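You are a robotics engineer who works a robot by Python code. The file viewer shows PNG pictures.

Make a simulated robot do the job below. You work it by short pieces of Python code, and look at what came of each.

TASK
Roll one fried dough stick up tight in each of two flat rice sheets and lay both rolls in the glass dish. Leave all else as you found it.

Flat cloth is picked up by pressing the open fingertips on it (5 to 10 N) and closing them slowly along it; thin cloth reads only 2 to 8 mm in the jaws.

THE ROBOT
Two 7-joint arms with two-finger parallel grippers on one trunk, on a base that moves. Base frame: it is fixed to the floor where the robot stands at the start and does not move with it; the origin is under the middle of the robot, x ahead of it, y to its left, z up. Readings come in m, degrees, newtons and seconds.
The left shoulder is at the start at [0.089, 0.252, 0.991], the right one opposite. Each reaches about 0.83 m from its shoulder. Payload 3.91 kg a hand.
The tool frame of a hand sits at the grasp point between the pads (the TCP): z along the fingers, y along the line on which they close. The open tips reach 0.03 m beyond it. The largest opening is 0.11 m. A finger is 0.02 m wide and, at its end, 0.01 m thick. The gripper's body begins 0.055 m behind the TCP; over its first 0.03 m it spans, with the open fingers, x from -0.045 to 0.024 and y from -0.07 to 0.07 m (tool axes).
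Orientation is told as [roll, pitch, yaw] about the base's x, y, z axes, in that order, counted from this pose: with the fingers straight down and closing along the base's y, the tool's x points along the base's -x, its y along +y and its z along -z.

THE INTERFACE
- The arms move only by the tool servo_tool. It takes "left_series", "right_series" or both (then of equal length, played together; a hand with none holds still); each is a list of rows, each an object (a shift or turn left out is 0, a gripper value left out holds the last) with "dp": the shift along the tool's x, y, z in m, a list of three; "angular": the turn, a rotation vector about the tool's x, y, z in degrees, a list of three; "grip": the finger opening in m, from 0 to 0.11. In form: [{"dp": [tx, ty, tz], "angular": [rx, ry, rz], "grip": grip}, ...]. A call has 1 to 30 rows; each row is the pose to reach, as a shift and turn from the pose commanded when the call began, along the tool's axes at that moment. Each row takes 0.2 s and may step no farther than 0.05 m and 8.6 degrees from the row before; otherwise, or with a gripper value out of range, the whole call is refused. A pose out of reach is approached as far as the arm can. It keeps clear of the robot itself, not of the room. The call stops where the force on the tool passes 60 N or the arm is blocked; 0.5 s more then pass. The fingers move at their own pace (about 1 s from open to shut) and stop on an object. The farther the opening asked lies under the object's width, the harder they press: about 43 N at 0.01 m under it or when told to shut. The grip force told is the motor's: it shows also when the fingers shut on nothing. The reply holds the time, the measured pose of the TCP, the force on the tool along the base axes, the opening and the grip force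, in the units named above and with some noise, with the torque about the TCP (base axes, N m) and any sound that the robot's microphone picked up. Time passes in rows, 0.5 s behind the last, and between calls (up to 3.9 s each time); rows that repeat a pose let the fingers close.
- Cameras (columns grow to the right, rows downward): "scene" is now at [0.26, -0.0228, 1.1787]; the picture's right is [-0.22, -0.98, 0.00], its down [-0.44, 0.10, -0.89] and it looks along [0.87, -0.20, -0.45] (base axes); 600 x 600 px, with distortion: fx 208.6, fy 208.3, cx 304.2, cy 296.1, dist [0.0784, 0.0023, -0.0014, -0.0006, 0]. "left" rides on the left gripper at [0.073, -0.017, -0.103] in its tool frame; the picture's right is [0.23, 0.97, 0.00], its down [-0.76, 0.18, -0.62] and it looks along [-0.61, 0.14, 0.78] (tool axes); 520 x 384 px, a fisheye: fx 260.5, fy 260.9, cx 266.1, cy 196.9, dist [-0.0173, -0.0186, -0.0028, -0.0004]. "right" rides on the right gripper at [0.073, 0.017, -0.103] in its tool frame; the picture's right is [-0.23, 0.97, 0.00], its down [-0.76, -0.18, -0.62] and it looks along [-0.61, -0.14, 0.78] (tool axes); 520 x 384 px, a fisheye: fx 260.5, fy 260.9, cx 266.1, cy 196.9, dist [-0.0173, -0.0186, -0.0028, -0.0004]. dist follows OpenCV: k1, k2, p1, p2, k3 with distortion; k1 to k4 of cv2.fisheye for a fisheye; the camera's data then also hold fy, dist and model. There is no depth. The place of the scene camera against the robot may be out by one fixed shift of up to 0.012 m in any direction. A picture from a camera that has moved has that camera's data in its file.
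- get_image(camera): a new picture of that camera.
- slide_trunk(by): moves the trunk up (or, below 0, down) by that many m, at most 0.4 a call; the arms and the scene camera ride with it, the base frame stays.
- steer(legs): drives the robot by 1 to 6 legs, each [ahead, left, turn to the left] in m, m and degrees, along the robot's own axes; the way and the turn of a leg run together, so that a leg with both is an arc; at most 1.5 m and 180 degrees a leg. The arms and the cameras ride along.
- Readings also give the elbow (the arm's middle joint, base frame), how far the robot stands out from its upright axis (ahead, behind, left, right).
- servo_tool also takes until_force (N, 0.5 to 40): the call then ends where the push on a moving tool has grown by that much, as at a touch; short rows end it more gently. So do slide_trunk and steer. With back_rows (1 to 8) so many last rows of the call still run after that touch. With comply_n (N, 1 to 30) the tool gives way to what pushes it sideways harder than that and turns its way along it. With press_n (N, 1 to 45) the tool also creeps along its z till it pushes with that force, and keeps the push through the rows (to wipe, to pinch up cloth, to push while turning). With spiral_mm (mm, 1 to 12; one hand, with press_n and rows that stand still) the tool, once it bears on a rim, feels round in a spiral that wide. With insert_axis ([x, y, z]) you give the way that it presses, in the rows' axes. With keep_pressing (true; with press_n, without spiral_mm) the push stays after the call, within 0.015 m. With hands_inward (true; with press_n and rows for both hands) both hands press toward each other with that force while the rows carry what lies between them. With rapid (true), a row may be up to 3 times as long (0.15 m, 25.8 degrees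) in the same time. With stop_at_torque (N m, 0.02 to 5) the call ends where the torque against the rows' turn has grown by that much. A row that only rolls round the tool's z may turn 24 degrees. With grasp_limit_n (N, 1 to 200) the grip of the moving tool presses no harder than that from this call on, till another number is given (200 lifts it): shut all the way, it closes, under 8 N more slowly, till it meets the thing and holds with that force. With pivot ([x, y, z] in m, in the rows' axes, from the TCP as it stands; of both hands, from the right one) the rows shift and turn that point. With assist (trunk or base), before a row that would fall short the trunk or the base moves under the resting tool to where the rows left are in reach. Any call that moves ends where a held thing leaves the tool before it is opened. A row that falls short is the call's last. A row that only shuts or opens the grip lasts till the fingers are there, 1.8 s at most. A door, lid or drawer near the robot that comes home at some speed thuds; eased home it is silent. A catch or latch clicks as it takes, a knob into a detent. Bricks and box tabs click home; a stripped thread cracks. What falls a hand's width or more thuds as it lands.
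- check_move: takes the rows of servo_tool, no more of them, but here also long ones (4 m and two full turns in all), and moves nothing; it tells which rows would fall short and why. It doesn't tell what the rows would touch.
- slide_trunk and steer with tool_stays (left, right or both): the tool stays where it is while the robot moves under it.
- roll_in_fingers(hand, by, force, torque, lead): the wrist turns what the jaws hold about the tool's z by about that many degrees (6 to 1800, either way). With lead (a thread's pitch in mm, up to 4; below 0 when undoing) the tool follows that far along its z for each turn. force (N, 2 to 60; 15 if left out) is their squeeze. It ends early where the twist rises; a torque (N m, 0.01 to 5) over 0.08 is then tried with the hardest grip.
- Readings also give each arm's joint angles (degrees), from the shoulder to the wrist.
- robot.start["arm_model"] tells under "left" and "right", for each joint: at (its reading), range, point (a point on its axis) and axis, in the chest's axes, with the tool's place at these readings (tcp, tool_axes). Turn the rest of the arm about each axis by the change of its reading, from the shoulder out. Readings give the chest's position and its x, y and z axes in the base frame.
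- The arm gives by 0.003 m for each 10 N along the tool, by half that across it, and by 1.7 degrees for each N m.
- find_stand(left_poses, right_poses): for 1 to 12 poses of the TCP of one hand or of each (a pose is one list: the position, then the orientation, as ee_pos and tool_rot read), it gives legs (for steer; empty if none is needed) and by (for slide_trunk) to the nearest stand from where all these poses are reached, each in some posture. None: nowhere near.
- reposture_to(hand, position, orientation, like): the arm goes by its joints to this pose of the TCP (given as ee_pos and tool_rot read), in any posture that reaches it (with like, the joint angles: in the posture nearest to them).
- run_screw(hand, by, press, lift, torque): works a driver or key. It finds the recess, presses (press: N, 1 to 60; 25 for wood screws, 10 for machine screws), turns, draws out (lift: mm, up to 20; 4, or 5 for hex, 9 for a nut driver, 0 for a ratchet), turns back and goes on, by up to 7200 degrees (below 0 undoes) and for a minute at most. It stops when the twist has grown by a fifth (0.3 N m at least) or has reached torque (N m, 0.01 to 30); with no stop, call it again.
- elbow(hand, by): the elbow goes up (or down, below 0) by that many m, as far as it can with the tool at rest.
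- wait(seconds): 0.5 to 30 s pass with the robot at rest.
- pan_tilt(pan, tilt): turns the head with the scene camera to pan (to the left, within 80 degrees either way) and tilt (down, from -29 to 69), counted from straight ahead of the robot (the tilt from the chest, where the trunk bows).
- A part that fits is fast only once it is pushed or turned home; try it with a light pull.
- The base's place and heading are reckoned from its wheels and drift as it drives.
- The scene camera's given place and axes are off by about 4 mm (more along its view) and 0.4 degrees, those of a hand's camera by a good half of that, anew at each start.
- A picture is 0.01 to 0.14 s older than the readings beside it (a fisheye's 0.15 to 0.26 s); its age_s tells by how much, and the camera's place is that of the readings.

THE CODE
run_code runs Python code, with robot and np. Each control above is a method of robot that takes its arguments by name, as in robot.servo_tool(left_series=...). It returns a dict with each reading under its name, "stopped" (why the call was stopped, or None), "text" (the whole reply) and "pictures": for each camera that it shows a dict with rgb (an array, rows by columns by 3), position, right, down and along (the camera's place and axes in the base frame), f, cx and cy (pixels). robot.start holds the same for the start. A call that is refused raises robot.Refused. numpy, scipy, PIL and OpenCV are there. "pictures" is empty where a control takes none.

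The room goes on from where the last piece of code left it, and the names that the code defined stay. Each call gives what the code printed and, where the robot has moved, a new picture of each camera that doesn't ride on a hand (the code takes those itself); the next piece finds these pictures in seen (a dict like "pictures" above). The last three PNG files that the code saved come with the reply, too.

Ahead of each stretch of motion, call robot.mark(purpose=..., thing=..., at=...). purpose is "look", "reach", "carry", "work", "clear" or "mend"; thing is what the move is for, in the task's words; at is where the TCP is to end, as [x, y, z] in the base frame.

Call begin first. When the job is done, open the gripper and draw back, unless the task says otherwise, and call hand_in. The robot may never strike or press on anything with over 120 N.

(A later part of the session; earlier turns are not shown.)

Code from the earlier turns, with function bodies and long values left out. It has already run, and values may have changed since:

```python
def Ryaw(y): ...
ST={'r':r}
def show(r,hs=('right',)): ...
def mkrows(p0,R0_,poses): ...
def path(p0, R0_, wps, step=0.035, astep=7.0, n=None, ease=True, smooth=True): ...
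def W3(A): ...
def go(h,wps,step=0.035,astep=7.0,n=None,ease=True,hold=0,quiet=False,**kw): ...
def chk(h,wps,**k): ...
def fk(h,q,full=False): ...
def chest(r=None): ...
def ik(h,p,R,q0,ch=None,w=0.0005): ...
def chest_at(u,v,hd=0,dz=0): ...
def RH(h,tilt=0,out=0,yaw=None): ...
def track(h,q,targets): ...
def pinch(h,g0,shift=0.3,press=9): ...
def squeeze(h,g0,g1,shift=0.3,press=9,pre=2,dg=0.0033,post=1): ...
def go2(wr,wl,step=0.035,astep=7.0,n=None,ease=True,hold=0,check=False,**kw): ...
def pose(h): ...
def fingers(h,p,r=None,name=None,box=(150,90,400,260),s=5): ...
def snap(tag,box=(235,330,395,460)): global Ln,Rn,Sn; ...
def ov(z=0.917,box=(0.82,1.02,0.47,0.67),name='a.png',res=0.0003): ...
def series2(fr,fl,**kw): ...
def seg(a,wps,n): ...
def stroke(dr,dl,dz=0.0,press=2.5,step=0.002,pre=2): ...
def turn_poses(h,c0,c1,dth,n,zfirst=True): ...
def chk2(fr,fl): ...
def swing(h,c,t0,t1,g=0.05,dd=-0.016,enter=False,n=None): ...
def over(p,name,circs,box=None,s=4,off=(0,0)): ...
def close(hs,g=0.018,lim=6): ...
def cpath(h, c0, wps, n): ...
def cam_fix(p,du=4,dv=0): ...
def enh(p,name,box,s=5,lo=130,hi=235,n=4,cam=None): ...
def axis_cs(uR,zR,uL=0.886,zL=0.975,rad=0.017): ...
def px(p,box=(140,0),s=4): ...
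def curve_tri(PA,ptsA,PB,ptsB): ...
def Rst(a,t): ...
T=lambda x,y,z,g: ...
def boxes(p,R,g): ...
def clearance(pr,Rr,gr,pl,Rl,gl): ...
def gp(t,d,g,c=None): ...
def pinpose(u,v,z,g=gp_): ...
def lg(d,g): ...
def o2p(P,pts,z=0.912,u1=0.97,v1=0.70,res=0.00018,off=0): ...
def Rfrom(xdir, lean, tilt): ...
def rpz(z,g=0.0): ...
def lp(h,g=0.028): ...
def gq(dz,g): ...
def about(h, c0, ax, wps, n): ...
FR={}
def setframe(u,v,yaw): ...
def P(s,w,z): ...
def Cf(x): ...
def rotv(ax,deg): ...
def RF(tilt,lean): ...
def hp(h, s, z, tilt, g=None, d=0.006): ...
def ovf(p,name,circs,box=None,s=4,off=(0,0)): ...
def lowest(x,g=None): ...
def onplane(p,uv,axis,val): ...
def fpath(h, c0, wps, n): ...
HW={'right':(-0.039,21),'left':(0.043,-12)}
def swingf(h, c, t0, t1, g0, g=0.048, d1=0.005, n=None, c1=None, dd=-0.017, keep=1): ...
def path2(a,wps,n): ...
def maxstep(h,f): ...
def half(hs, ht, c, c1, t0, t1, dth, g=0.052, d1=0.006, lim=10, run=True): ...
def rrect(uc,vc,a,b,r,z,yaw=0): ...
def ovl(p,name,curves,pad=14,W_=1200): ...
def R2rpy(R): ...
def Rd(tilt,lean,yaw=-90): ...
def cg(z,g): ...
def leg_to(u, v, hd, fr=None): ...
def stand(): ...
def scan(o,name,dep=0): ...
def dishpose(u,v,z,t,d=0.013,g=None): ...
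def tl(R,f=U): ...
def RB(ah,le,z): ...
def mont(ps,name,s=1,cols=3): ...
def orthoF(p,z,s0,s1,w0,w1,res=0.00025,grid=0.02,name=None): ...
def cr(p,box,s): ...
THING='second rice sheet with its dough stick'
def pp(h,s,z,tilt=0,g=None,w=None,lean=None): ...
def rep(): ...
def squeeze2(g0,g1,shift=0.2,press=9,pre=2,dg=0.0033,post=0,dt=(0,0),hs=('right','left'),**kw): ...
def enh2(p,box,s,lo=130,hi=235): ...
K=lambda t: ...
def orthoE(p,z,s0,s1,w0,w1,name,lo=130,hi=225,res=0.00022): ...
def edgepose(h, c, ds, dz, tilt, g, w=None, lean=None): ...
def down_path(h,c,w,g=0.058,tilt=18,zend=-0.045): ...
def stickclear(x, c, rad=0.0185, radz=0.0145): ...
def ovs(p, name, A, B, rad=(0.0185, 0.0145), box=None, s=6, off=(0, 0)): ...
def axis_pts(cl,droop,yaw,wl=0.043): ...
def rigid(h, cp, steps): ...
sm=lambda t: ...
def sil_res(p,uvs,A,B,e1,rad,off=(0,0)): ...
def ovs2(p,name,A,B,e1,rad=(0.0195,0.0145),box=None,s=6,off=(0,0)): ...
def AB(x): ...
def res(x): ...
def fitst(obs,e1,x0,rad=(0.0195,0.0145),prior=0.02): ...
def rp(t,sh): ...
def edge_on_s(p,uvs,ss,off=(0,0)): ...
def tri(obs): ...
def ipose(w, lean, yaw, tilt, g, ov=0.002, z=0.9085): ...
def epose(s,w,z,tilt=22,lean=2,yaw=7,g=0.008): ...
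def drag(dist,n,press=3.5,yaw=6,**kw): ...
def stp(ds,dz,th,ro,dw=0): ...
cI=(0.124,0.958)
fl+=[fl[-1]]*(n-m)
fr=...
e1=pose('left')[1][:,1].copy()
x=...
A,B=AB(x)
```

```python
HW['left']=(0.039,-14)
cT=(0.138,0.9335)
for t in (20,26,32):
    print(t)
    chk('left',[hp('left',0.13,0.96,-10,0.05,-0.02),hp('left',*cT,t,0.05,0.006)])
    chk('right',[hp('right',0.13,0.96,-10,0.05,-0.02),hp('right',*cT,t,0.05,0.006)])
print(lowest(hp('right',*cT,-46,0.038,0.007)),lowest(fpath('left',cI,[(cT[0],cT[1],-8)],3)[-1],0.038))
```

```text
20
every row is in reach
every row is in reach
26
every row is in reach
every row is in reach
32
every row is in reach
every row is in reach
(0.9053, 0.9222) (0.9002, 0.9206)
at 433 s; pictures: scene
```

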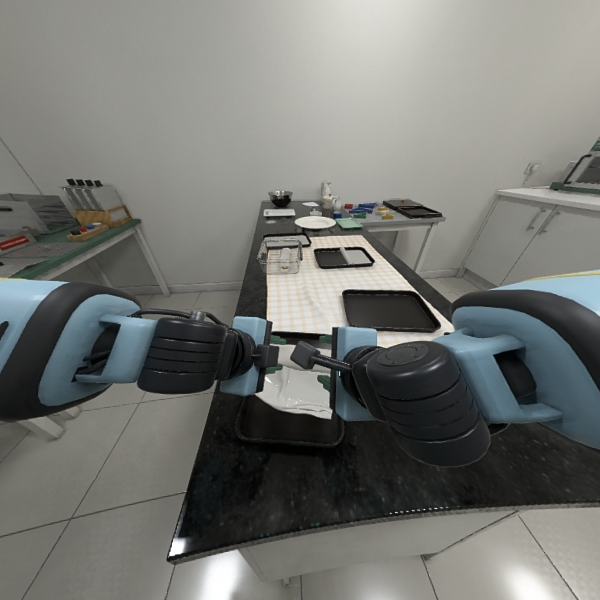

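```python
cR=(0.1225,0.9545)
pr,Rr=pose('right')
xa=hp('right',cR[0]-0.0015,cR[1]-0.0015,-42,0.06,-0.008);xb=hp('right',cR[0]-0.0015,cR[1]-0.0015,-39,0.06,0.008);xc=hp('right',*cR,-39,0.05,0.008)
fr=path(pr,Rr,[xa,xb],n=4,ease=False)+[xc,(xc[0],xc[1],0.012)]
pl,Rl=pose('left');print(min(clearance(*x_,pl,Rl,0.038) for x_ in fr),min(lowest(x_) for x_ in fr),maxstep('right',fr))
if chk2(fr,None):
    robot.mark(purpose='reach',thing=THING+' (pin the flap)',at=fr[-1][0].tolist())
    series2(fr,None,grasp_limit_n=10);rep();snap('n18',box=(215,320,375,450))
```

```text
(np.float64(0.0271), 2, 1) (0.9188, 0.9519) [0.009 1.649]
every row is in reach
t 436.1 stop=None
 right uvz [1.0916 0.7735 0.9702] rot [41.1, 15.9, -167.4] F(uvz) [ 0.5  2.4 -2.3] T [0.03 0.   0.02] gap 0.038 gf 6.1 q [136.6, 26.9, -111.3, 126.5, -130.9, 61.9, 23.1]
 left uvz [1.1842 0.7514 0.9704] rot [42.1, -12.6, 165.8] F(uvz) [-0.9 -1.8  1.3] T [0.01 0.11 0.17] gap 0.038 gf 10.8 q [133.1, 37.6, -108.8, 127.9, 50.1, -56.1, 3.3]
  | right joints allow a turn about the tool's z of: [210.0, -240.0]
  | stops so far: 1
right tip [ 0.1274 -0.0415  0.9485] (-39, 21, 0) F [-2.5 -0.  -2.3] T [-0.01  0.03  0.02] gap 0.038 gf 6.1
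left tip [0.1284 0.0338 0.9487] (-40, -18, -2) F [ 1.9 -0.5  1.3] T [-0.11 -0.01  0.17] gap 0.038 gf 10.8
at 436 s; pictures: scene, a.png, b.png, c.png
```

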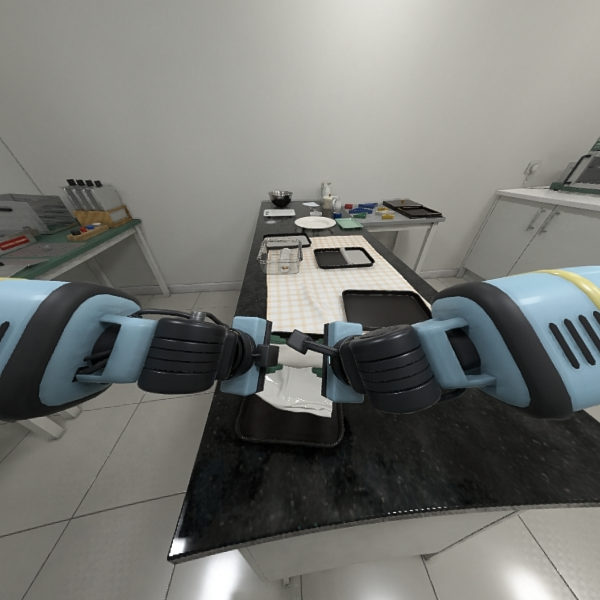

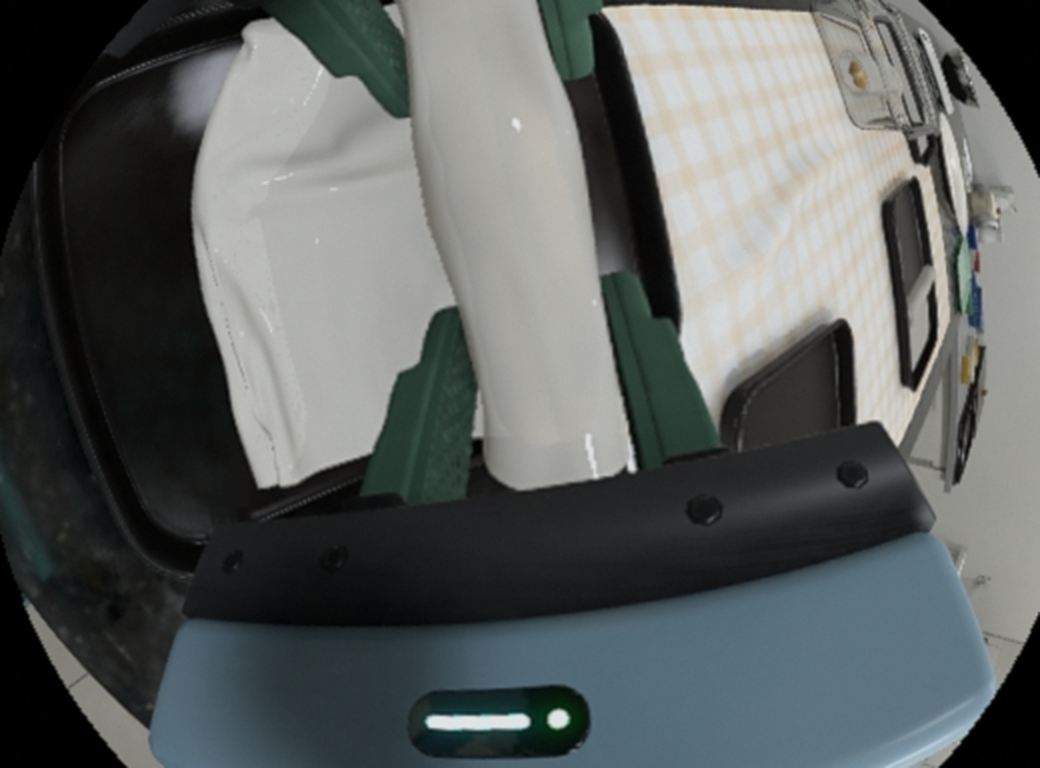

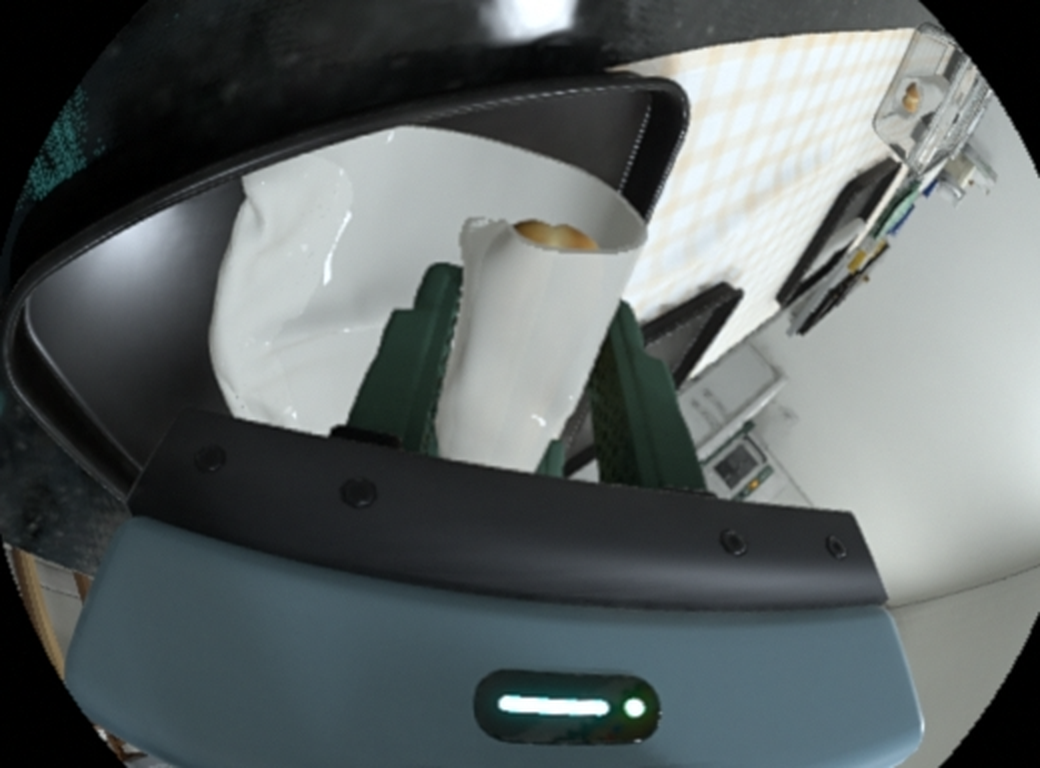

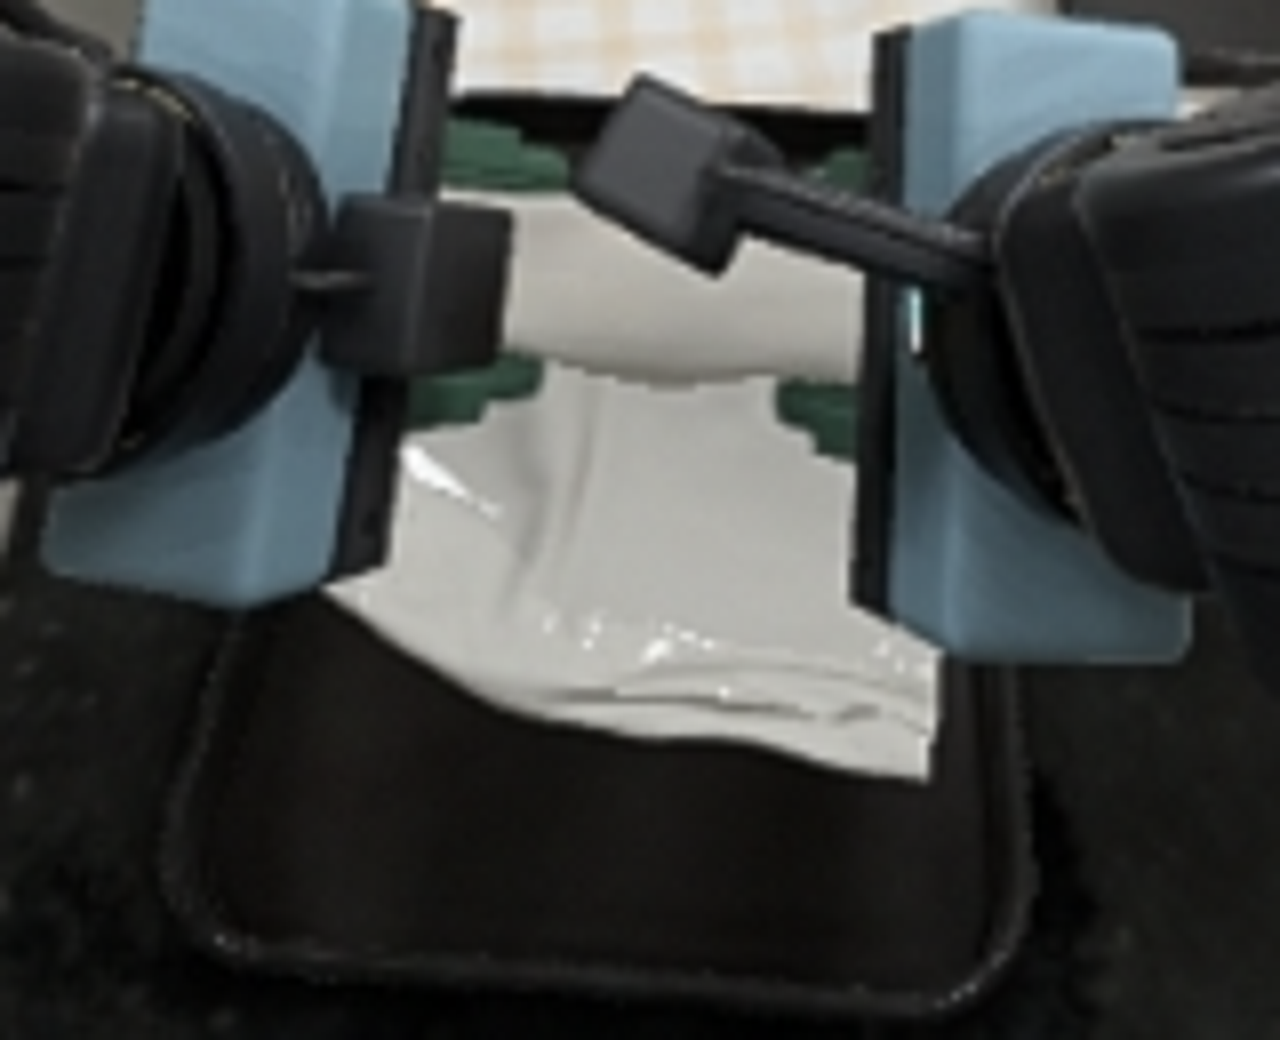

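```python
fl=fpath('left',cI,[(0.132,0.948,-2,0),(0.136,0.9385,-8,0)],6)
fr=fpath('right',cR,[(0.129,0.944,-2,0),(0.133,0.9345,-7,0)],6)
print(lowest(fl[-1],0.038),lowest(fr[-1],0.038),clearance(*fr[-1][:2],0.038,*fl[-1][:2],0.038))
if chk2(fr,fl):
    robot.mark(purpose='work',thing=THING+' (tuck the flap under)',at=fr[-1][0].tolist())
    series2(fr,fl);rep();snap('n19',box=(215,320,375,450))
```

```text
(0.906, 0.9262) (0.9061, 0.923) (np.float64(0.0269), 2, 1)
every row is in reach
t 437.7 stop=None
 right uvz [1.0893 0.7636 0.951 ] rot [48.3, 14.3, -165.5] F(uvz) [-1.8  1.7 -2.1] T [ 0.01 -0.   -0.04] gap 0.038 gf 5.8 q [132.3, 25.9, -113.7, 127.1, -144.5, 65.8, 27.2]
 left uvz [1.182  0.7397 0.9485] rot [50.2, -10.7, 164.1] F(uvz) [ 0.3 -0.5  1.5] T [0.07 0.06 0.1 ] gap 0.038 gf 10.5 q [126.8, 37.7, -109.8, 128.5, 32.9, -58.0, 8.2]
  | left joints allow a turn about the tool's z of: [220.0, -260.0]
  | right joints allow a turn about the tool's z of: [200.0, -240.0]
  | stops so far: 1
right tip [ 0.1402 -0.0414  0.9317] (-46, 21, 0) F [-1.3 -2.1 -2.1] T [-0.    0.01 -0.04] gap 0.038 gf 5.8
left tip [0.1432 0.0343 0.9296] (-49, -18, -2) F [0.4 0.4 1.5] T [-0.07  0.06  0.1 ] gap 0.038 gf 10.5
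at 438 s; pictures: scene, a.png, b.png, c.png
```

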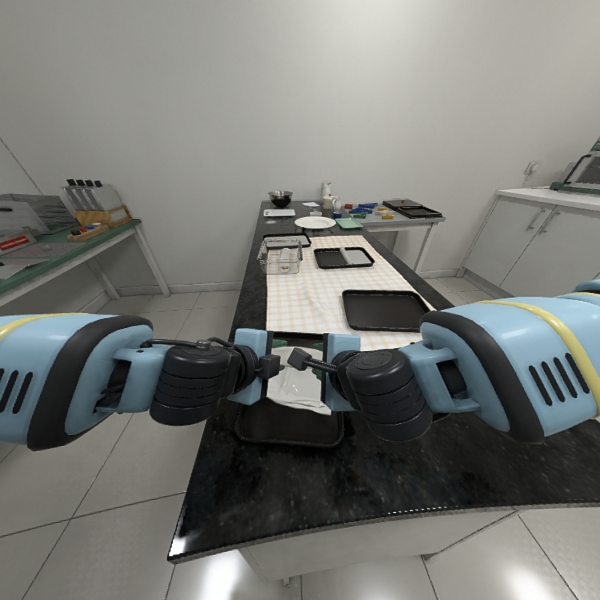

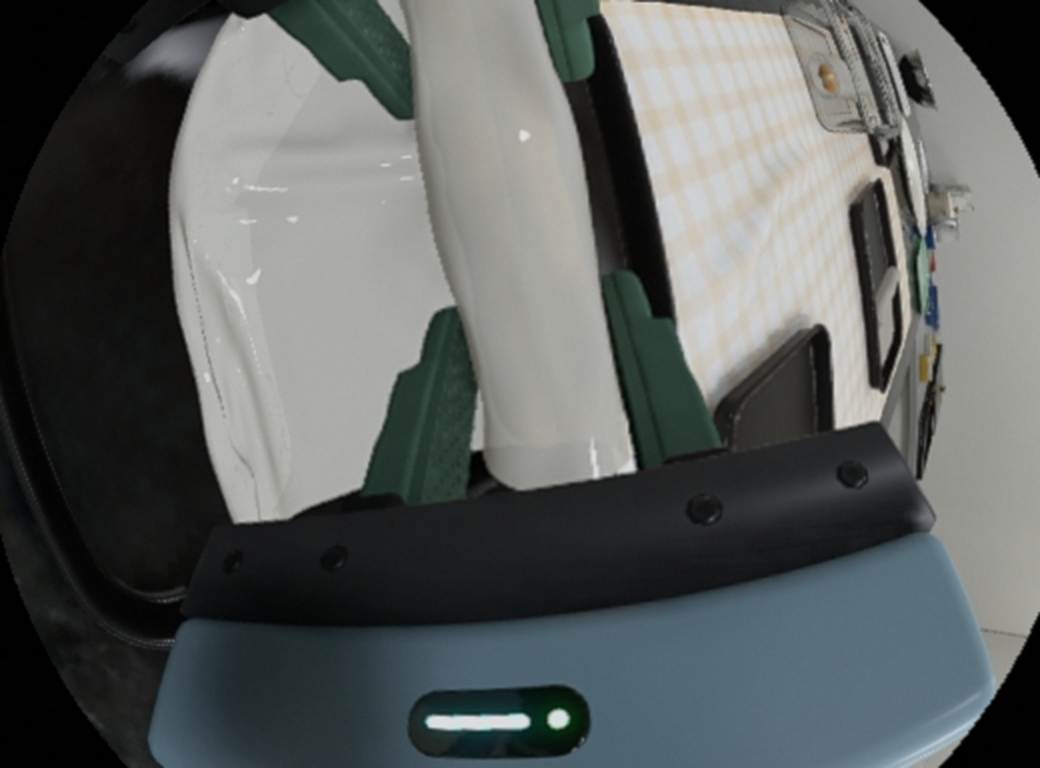

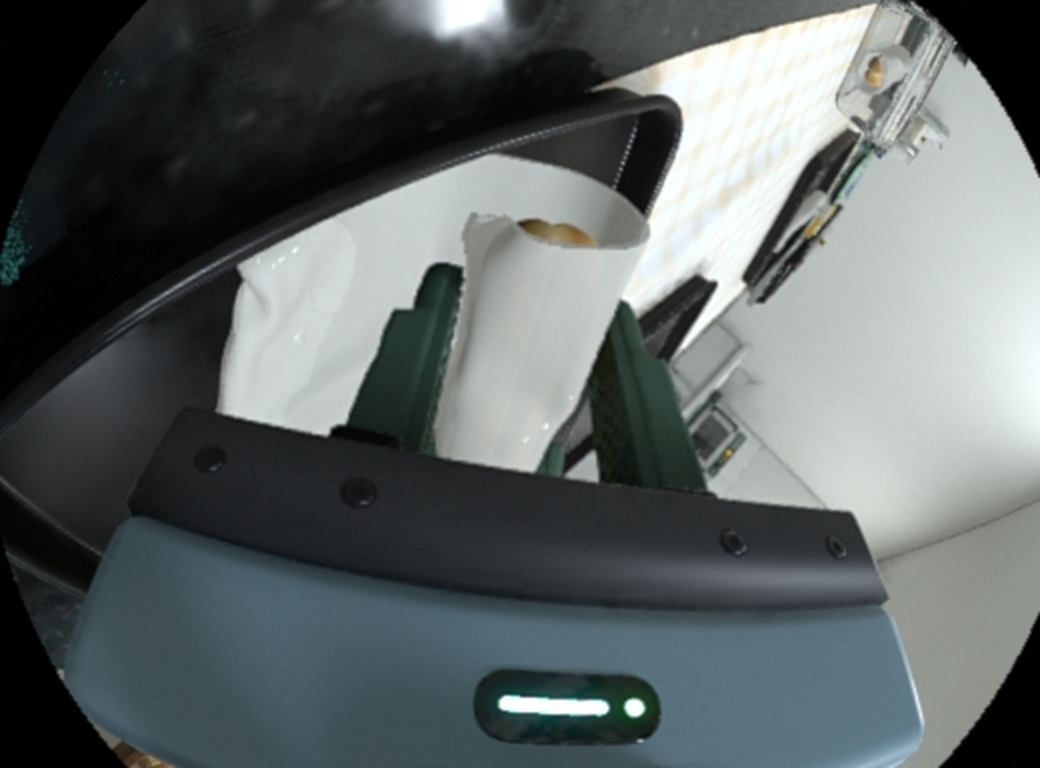

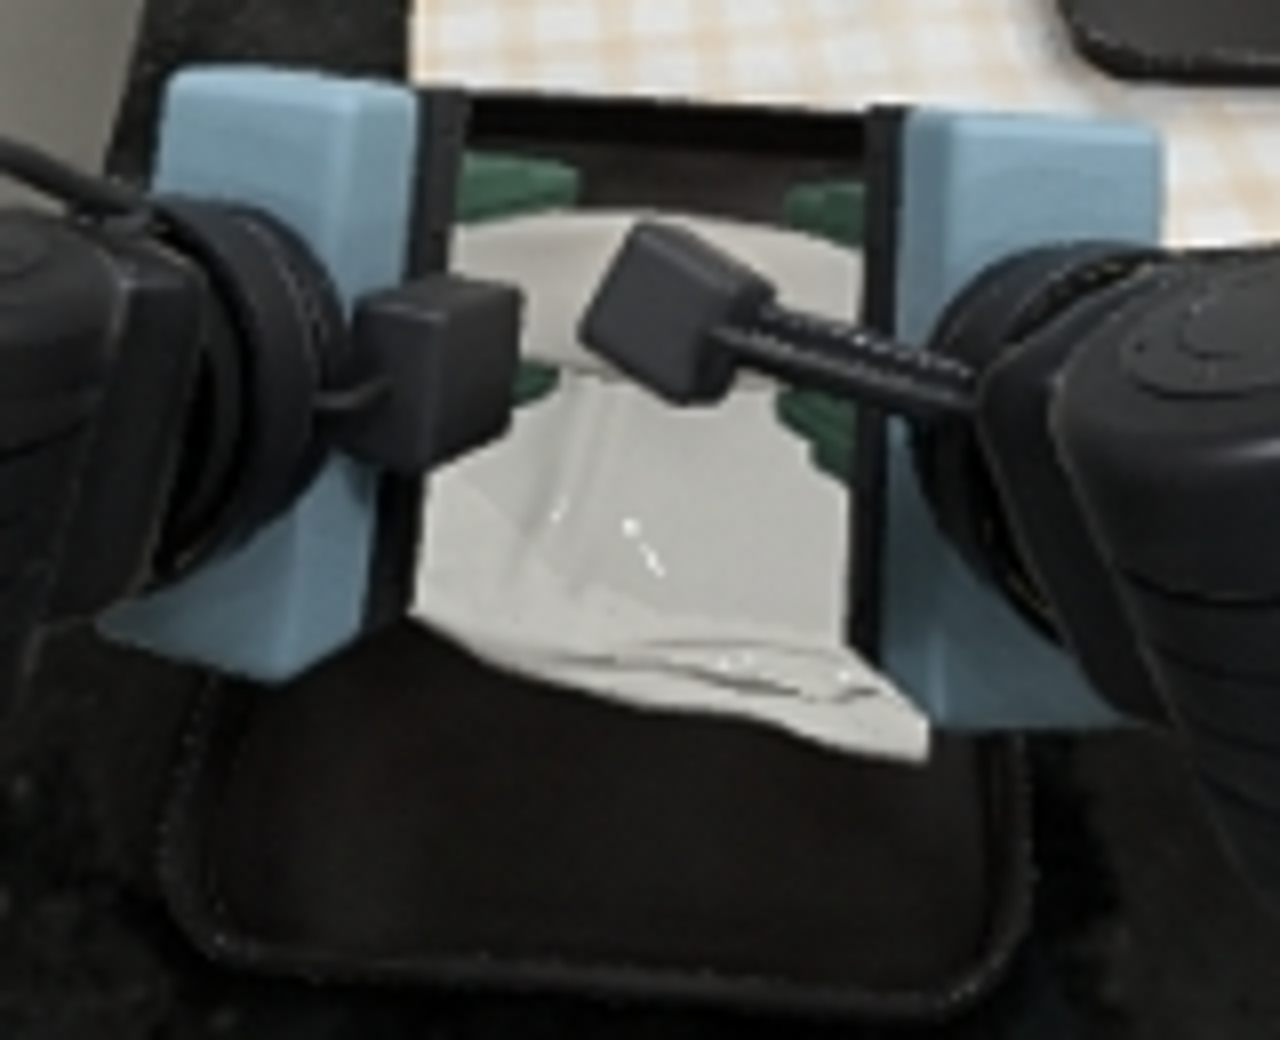

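```python
cU=(0.1335,0.935)
pr,Rr=pose('right');pl,Rl=pose('left');g=0.052
up=Rr[:,1]
f0=(pr+up*0.005,Rr,0.05)
f1=(pr+up*0.004-0.013*Rr[:,2],Rr,g)
fs=[f0,f1]+[hp('right',*cU,t,g,d_) for t,d_ in zip(np.linspace(-42,32,11),[-0.017,-0.021,-0.022,-0.022,-0.022,-0.022,-0.022,-0.022,-0.021,-0.02,-0.018])]
Rl2=Rl@rotv([0,0,1],-2.2)
ft=[(pl,Rl2)]*len(fs)
print([float(clearance(*x_,pl,Rl2,0.038)[0]) for x_ in fs],maxstep('right',fs),min(lowest(x_) for x_ in fs),lowest(ft[0],0.038))
print([stickclear(x_,cU,0.0195,0.0195) for x_ in fs])
if chk2(fs,ft):
    robot.mark(purpose='reach',thing=THING+' (next grip for winding)',at=fs[-1][0].tolist())
    series2(fs,ft);rep();snap('n20',box=(215,320,375,450))
```

```text
[0.0298, 0.038, 0.0443, 0.0453, 0.0453, 0.046, 0.0485, 0.0542, 0.0637, 0.0673, 0.0671, 0.0672, 0.0671] [0.013 7.4  ] (0.9078, 0.9286) (0.9058, 0.9256)
[-0.0021, -0.0, 0.0098, 0.0118, 0.0124, 0.0124, 0.0124, 0.0124, 0.0124, 0.0124, 0.0118, 0.0112, 0.0102]
every row is in reach
t 440.8 stop=None
 right uvz [1.0724 0.7312 0.9723] rot [-34.1, 17.7, 167.3] F(uvz) [-0.9 -0.9  0.2] T [ 0.04  0.   -0.01] gap 0.052 gf 0.2 q [121.8, 18.5, -96.8, 67.5, -46.5, 87.2, -32.2]
 left uvz [1.1828 0.7396 0.9484] rot [49.7, -12.3, 165.4] F(uvz) [0.4 0.3 0.1] T [-0.   -0.06 -0.01] gap 0.0378 gf 10.7 q [125.9, 37.9, -109.3, 128.5, 32.8, -58.1, 9.7]
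  | left joints allow a turn about the tool's z of: [230.0, -250.0]
  | right joints allow a turn about the tool's z of: [230.0, -150.0]
  | stops so far: 1
right tip [ 0.1404 -0.0503  0.9486] (32, 21, 0) F [ 1.1 -0.7  0.2] T [-0.01  0.04 -0.01] gap 0.052 gf 0.2
left tip [0.143  0.035  0.9294] (-48, -18, 1) F [-0.4  0.3  0.1] T [ 0.06  0.01 -0.01] gap 0.0378 gf 10.7
at 441 s; pictures: scene, a.png, b.png, c.png
```

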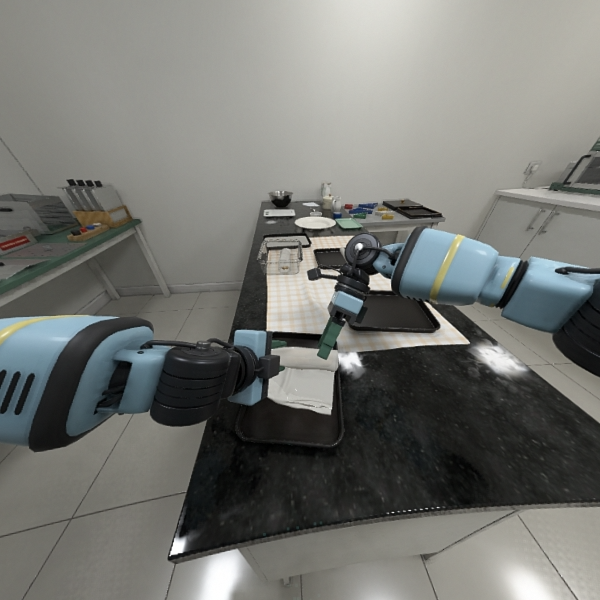

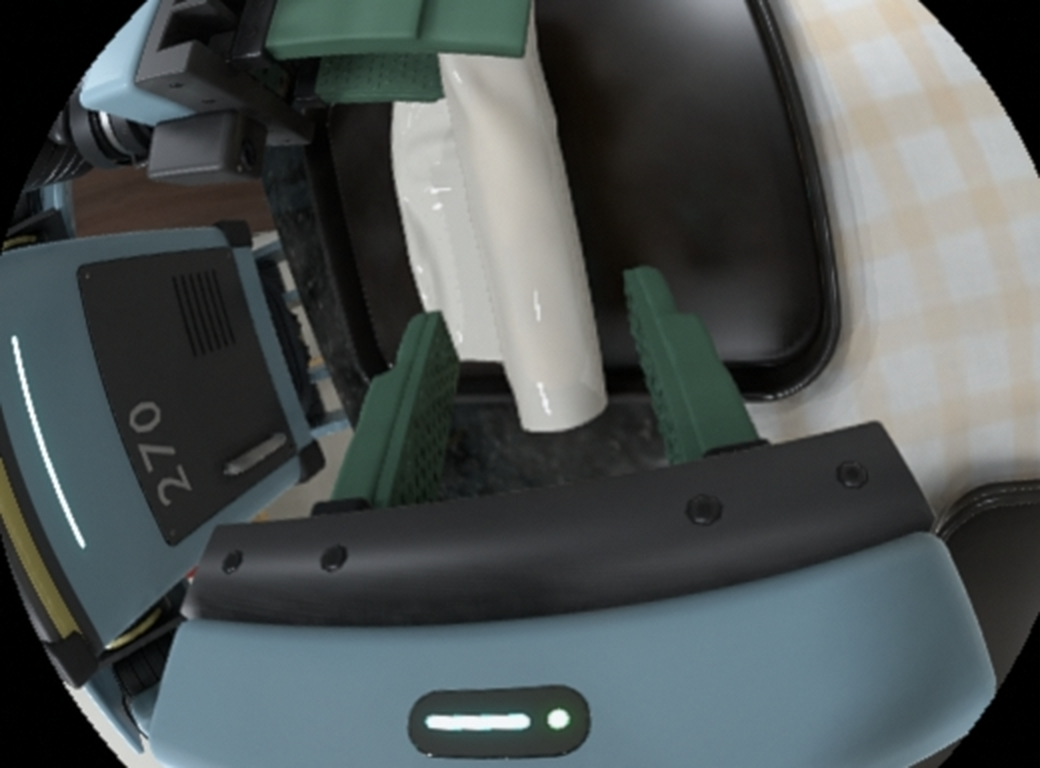

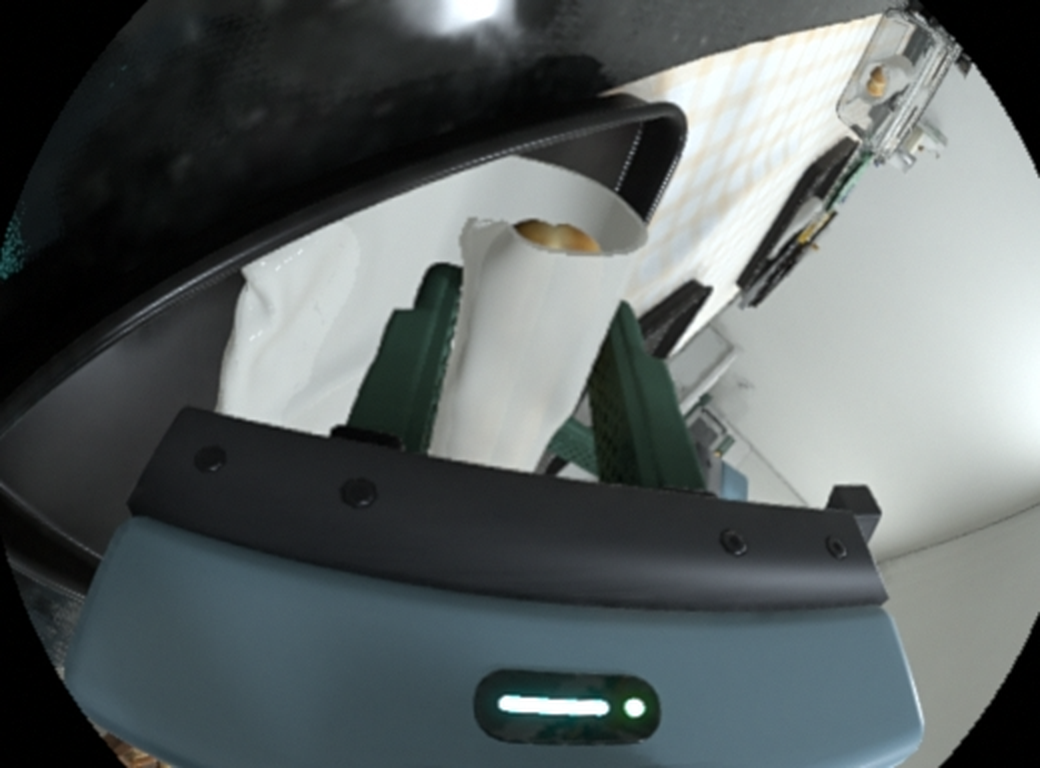

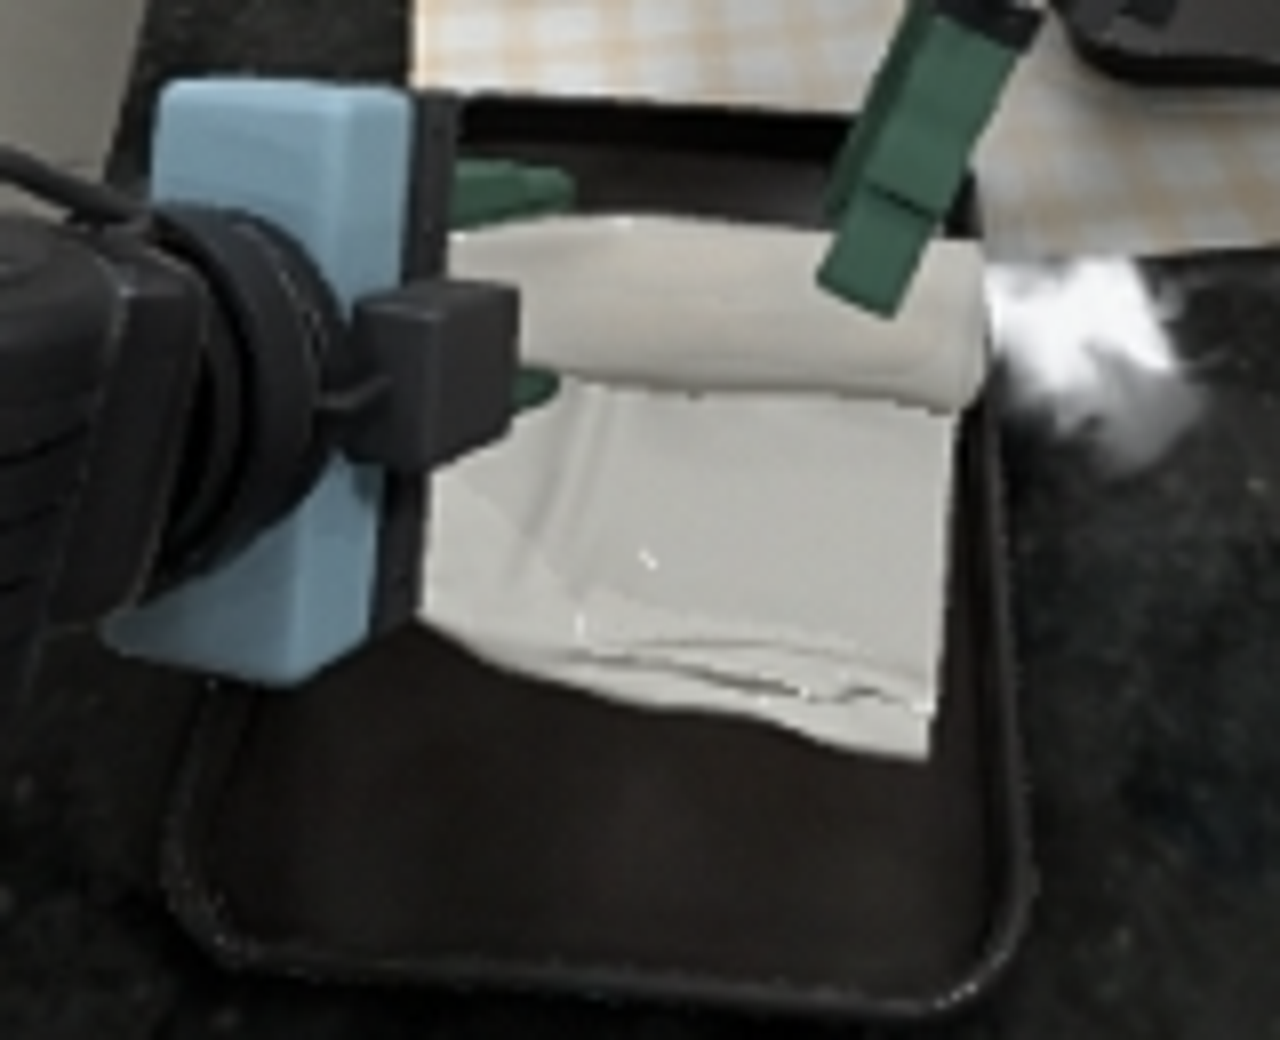

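```python
e1=pose('left')[1][:,1].copy()
x=fitst([(Rn,[(270,30),(284,90),(294,145),(301,190),(222,35),(238,115),(252,180),(259,208)],(0,0),1),(Sn,[(215+700/8,320+217/8),(215+820/8,320+230/8),(215+950/8,320+238/8)],(0,-2.5),0.6),(Ln,[(320,125),(305,165),(290,200),(276,235)],(0,0),0.7)],e1,[0.135,0.937,0.134,0.935],prior=0.05)
A,B=AB(x)
ovs2(Rn,'a.png',A,B,e1,box=(180,0,340,230),s=5)
```

```text
[0.1362 0.9346 0.1351 0.9359] [ 0.7  1.3  1.   0.6  0.8  0.8  0.5 -0.1 -1.4 -2.  -1.7 -1.5  0.   1.3
  3.9  0.1 -0.1  0.1  0. ]
at 441 s; pictures: a.png
```

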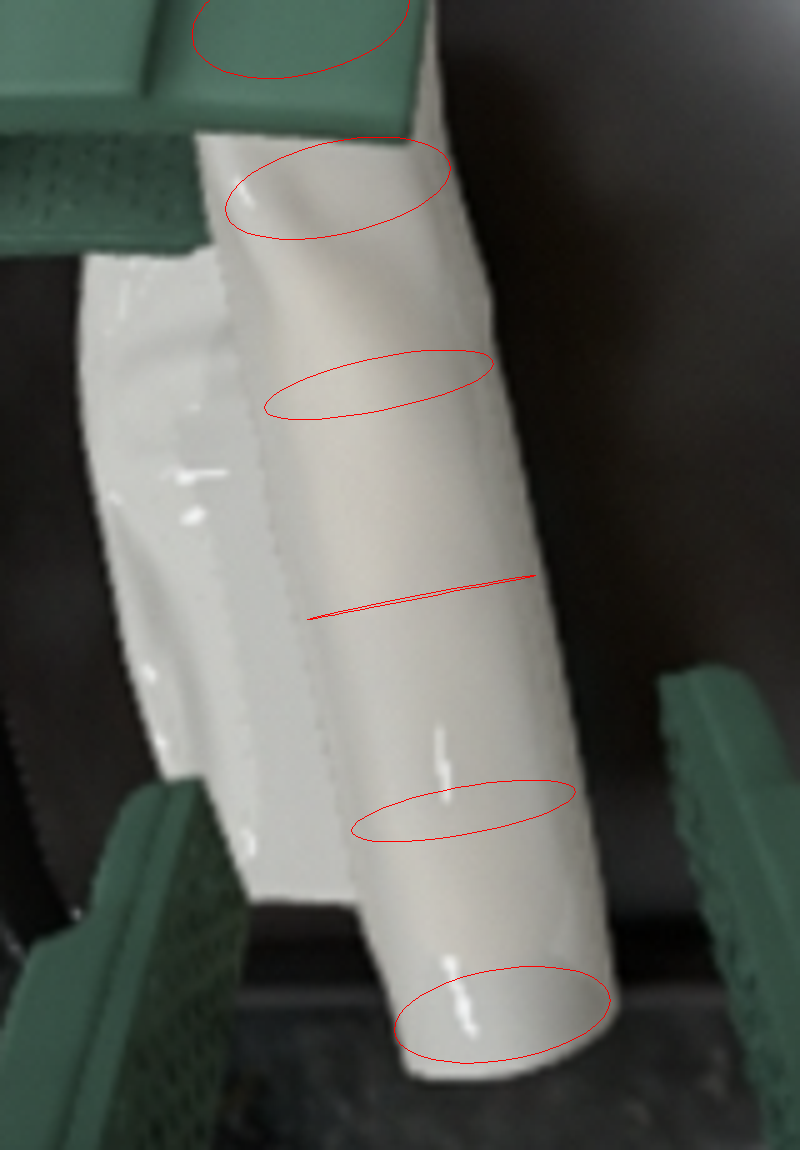

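```python
cU=(0.134,0.935)
pr,Rr=pose('right');xb=hp('right',*cU,32,0.05,0.008)
fr=[(pr+(xb[0]-pr)*t,xb[1],g_) for t,g_ in ((0.35,0.052),(0.75,0.052),(1,0.046),(1,0.012))]
print(min(lowest(x_) for x_ in fr))
robot.mark(purpose='reach',thing=THING+' (next grip for winding)',at=xb[0].tolist())
series2(fr,None,grasp_limit_n=10);rep()
cL=(0.1355,0.9355);g=0.052
pl,Rl=pose('left');pr,Rr=pose('right');up=Rl[:,1]
fs=[(pl+up*0.005,Rl,0.05),(pl+up*0.004-0.014*Rl[:,2],Rl,g)]+[hp('left',*cL,t,g,d_) for t,d_ in zip(np.linspace(-44,32,11),[-0.017,-0.021,-0.022,-0.022,-0.022,-0.022,-0.022,-0.022,-0.021,-0.02,-0.018])]
print([float(clearance(pr,Rr,0.028,*x_)[0]) for x_ in fs],maxstep('left',fs),min(lowest(x_) for x_ in fs))
if 0.024<ST['r']['right_finger_gap']<0.036 and chk2(None,fs) and maxstep('left',fs)[1]<8.5:
    robot.mark(purpose='reach',thing=THING+' (next grip for winding)',at=fs[-1][0].tolist())
    series2(None,fs);rep()
snap('n21',box=(215,320,375,450))
```

```text
(0.9077, 0.9447)
t 443.0 stop=None
 right uvz [1.0848 0.7378 0.9525] rot [-34.0, 17.9, 167.6] F(uvz) [ 0.2  1.3 -0.7] T [0.05 0.01 0.02] gap 0.0317 gf 10.1 q [120.1, 18.2, -97.3, 70.0, -47.9, 84.0, -31.4]
 left uvz [1.1829 0.7393 0.9483] rot [49.9, -12.3, 165.4] F(uvz) [ 0.1 -0.2 -0.3] T [-0.11 -0.02 -0.01] gap 0.0378 gf 10.4 q [125.8, 37.9, -109.4, 128.4, 32.7, -58.2, 9.8]
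  | right joints allow a turn about the tool's z of: [230.0, -150.0]
  | stops so far: 1
right tip [ 0.1311 -0.0398  0.9288] (32, 21, 0) F [-1.3 -0.1 -0.7] T [-0.02  0.05  0.02] gap 0.0317 gf 10.1
left tip [0.1434 0.0352 0.9294] (-49, -18, 1) F [ 0.2  0.1 -0.3] T [ 0.04 -0.1  -0.01] gap 0.0378 gf 10.4
[0.0589, 0.0625, 0.0661, 0.0664, 0.0664, 0.0515, 0.0349, 0.0206, 0.016, 0.0162, 0.017, 0.019, 0.0204] [0.014 7.6  ] (0.9049, 0.9292)
every row is in reach
t 446.1 stop=None
 right uvz [1.0851 0.7376 0.9516] rot [-34.0, 17.8, 167.5] F(uvz) [-0.3  0.3 -0.2] T [-0.03  0.04 -0.06] gap 0.0262 gf 9.3 q [121.5, 17.9, -99.5, 69.8, -46.0, 83.1, -32.2]
 left uvz [1.18   0.7001 0.9756] rot [-33.1, -11.8, -173.5] F(uvz) [0.1 0.1 0.2] T [ 0.02  0.01 -0.03] gap 0.0518 gf 0.1 q [123.6, 11.4, -100.0, 54.1, 130.6, -102.3, -46.9]
  | left joints allow a turn about the tool's z of: [130.0, -230.0]
  | stops so far: 1
right tip [ 0.1313 -0.0395  0.9279] (32, 21, 0) F [-0.2 -0.3 -0.2] T [-0.03 -0.04 -0.06] gap 0.0262 gf 9.3
left tip [0.1452 0.0435 0.951 ] (32, -14, 0) F [-0.1  0.1  0.2] T [-0.01  0.02 -0.03] gap 0.0518 gf 0.1
at 446 s; pictures: scene, a.png, b.png, c.png
```

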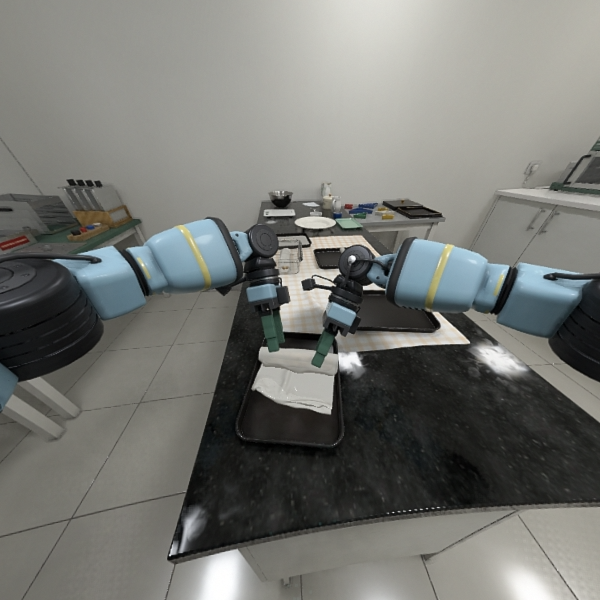

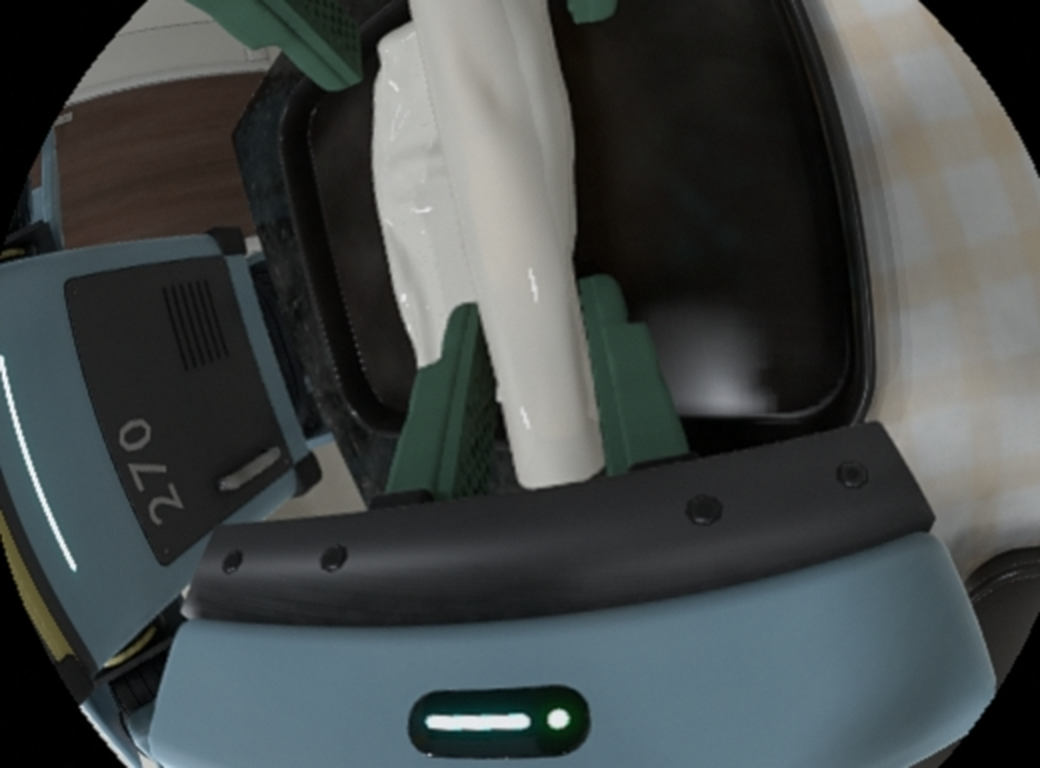

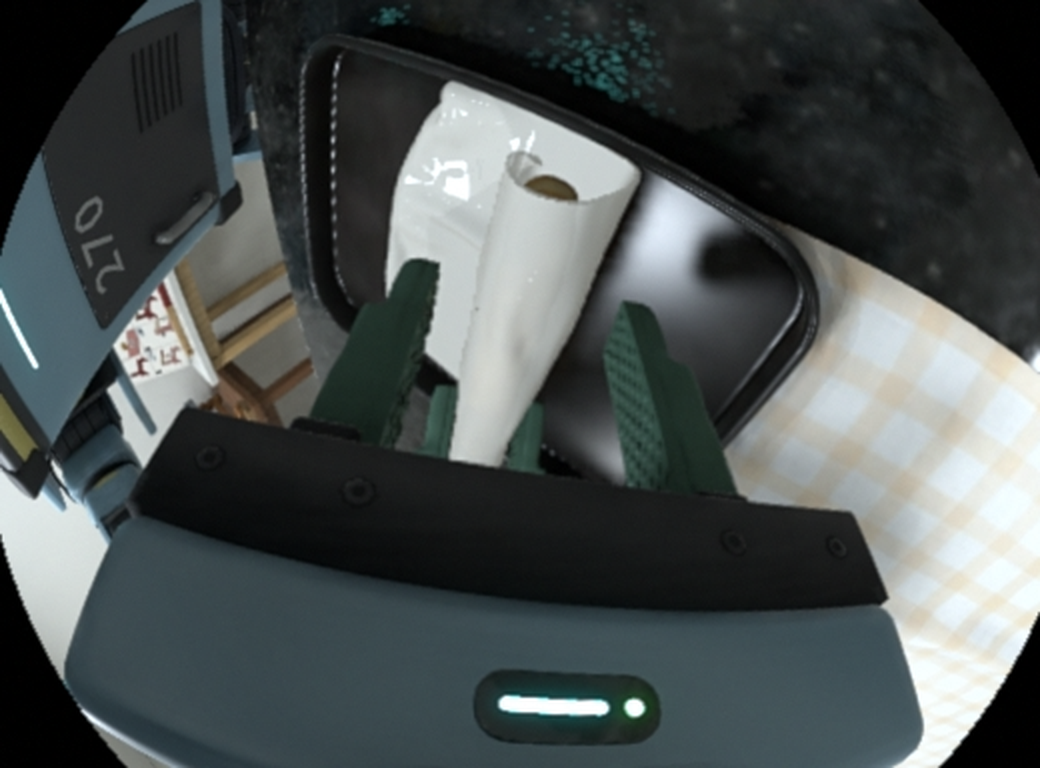

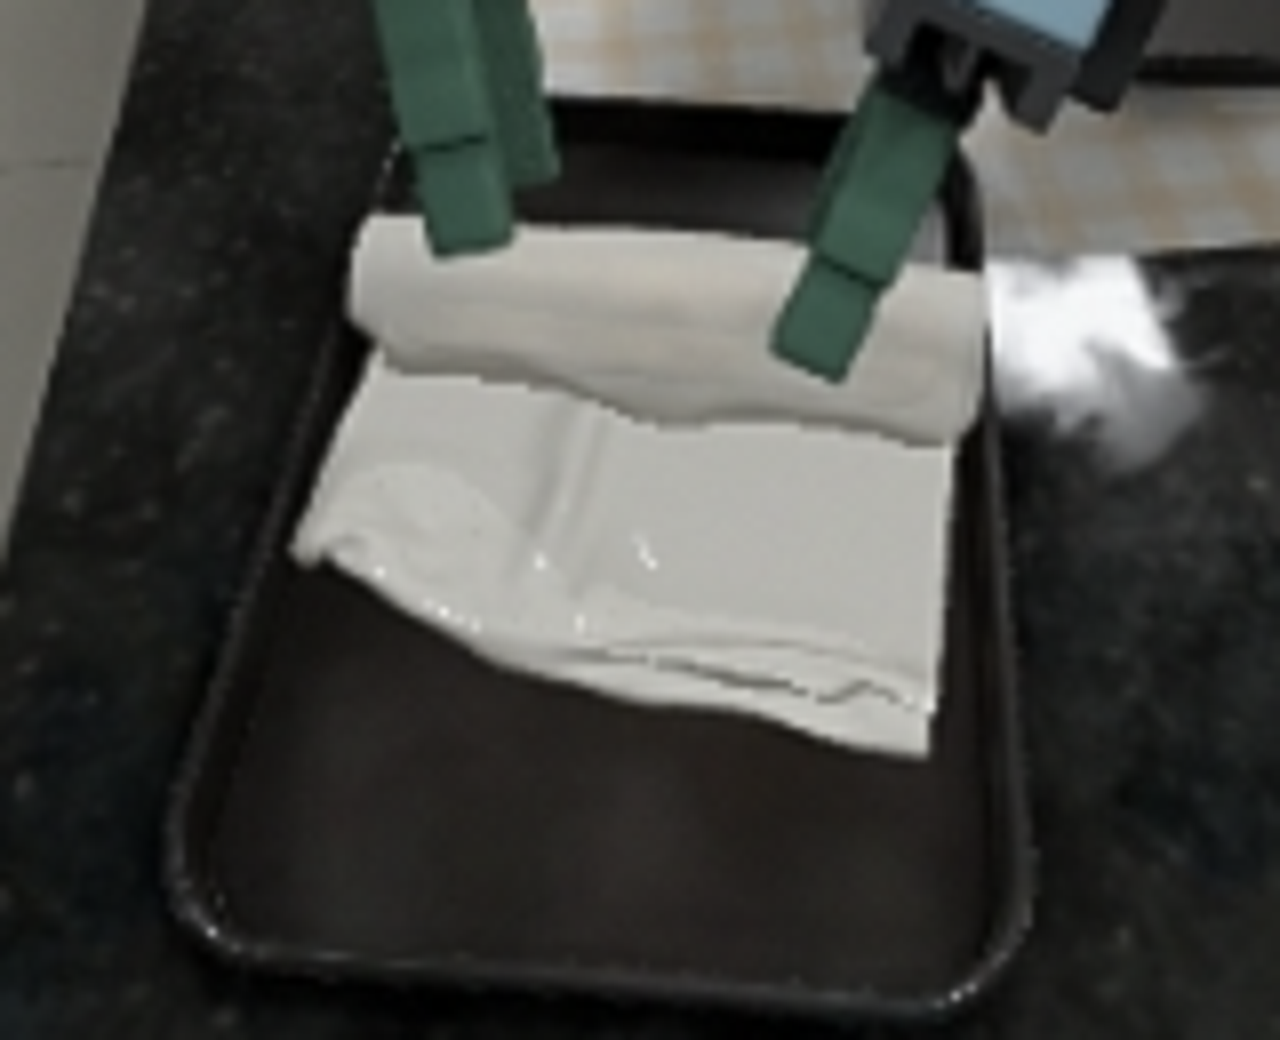

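```python
e1=pose('right')[1][:,2].copy();e1-=FR['a']*(e1@FR['a'])
x=fitst([(Rn,[(207,15),(224,90),(239,150),(250,198),(258,238),(300,225)],(0,0),1),(Sn,[(215+400/8,320+215/8),(215+700/8,320+234/8),(215+800/8,320+243/8),(215+950/8,320+268/8)],(0,-2.5),0.6),(Ln,[(250,98),(238,150),(229,200),(226,225)],(0,0),1)],e1,[0.135,0.935,0.134,0.933],prior=0.05)
A,B=AB(x)
ovs2(Ln,'a.png',A,B,e1,box=(190,40,350,240),s=5)
enh(Ln,'b.png',(230,55,335,135),s=10,lo=90,hi=220)
ovs2(Rn,'c.png',A,B,e1,box=(180,0,340,250),s=4)
```

```text
[0.1311 0.9297 0.1304 0.9287] [ 0.3 -0.1 -0.7 -0.4  0.8 -2.  -0.4  0.6  0.6 -1.  -0.1  0.4 -0.2 -1.9
 -0.2 -0.3 -0.2 -0.2]
at 446 s; pictures: a.png, b.png, c.png
```

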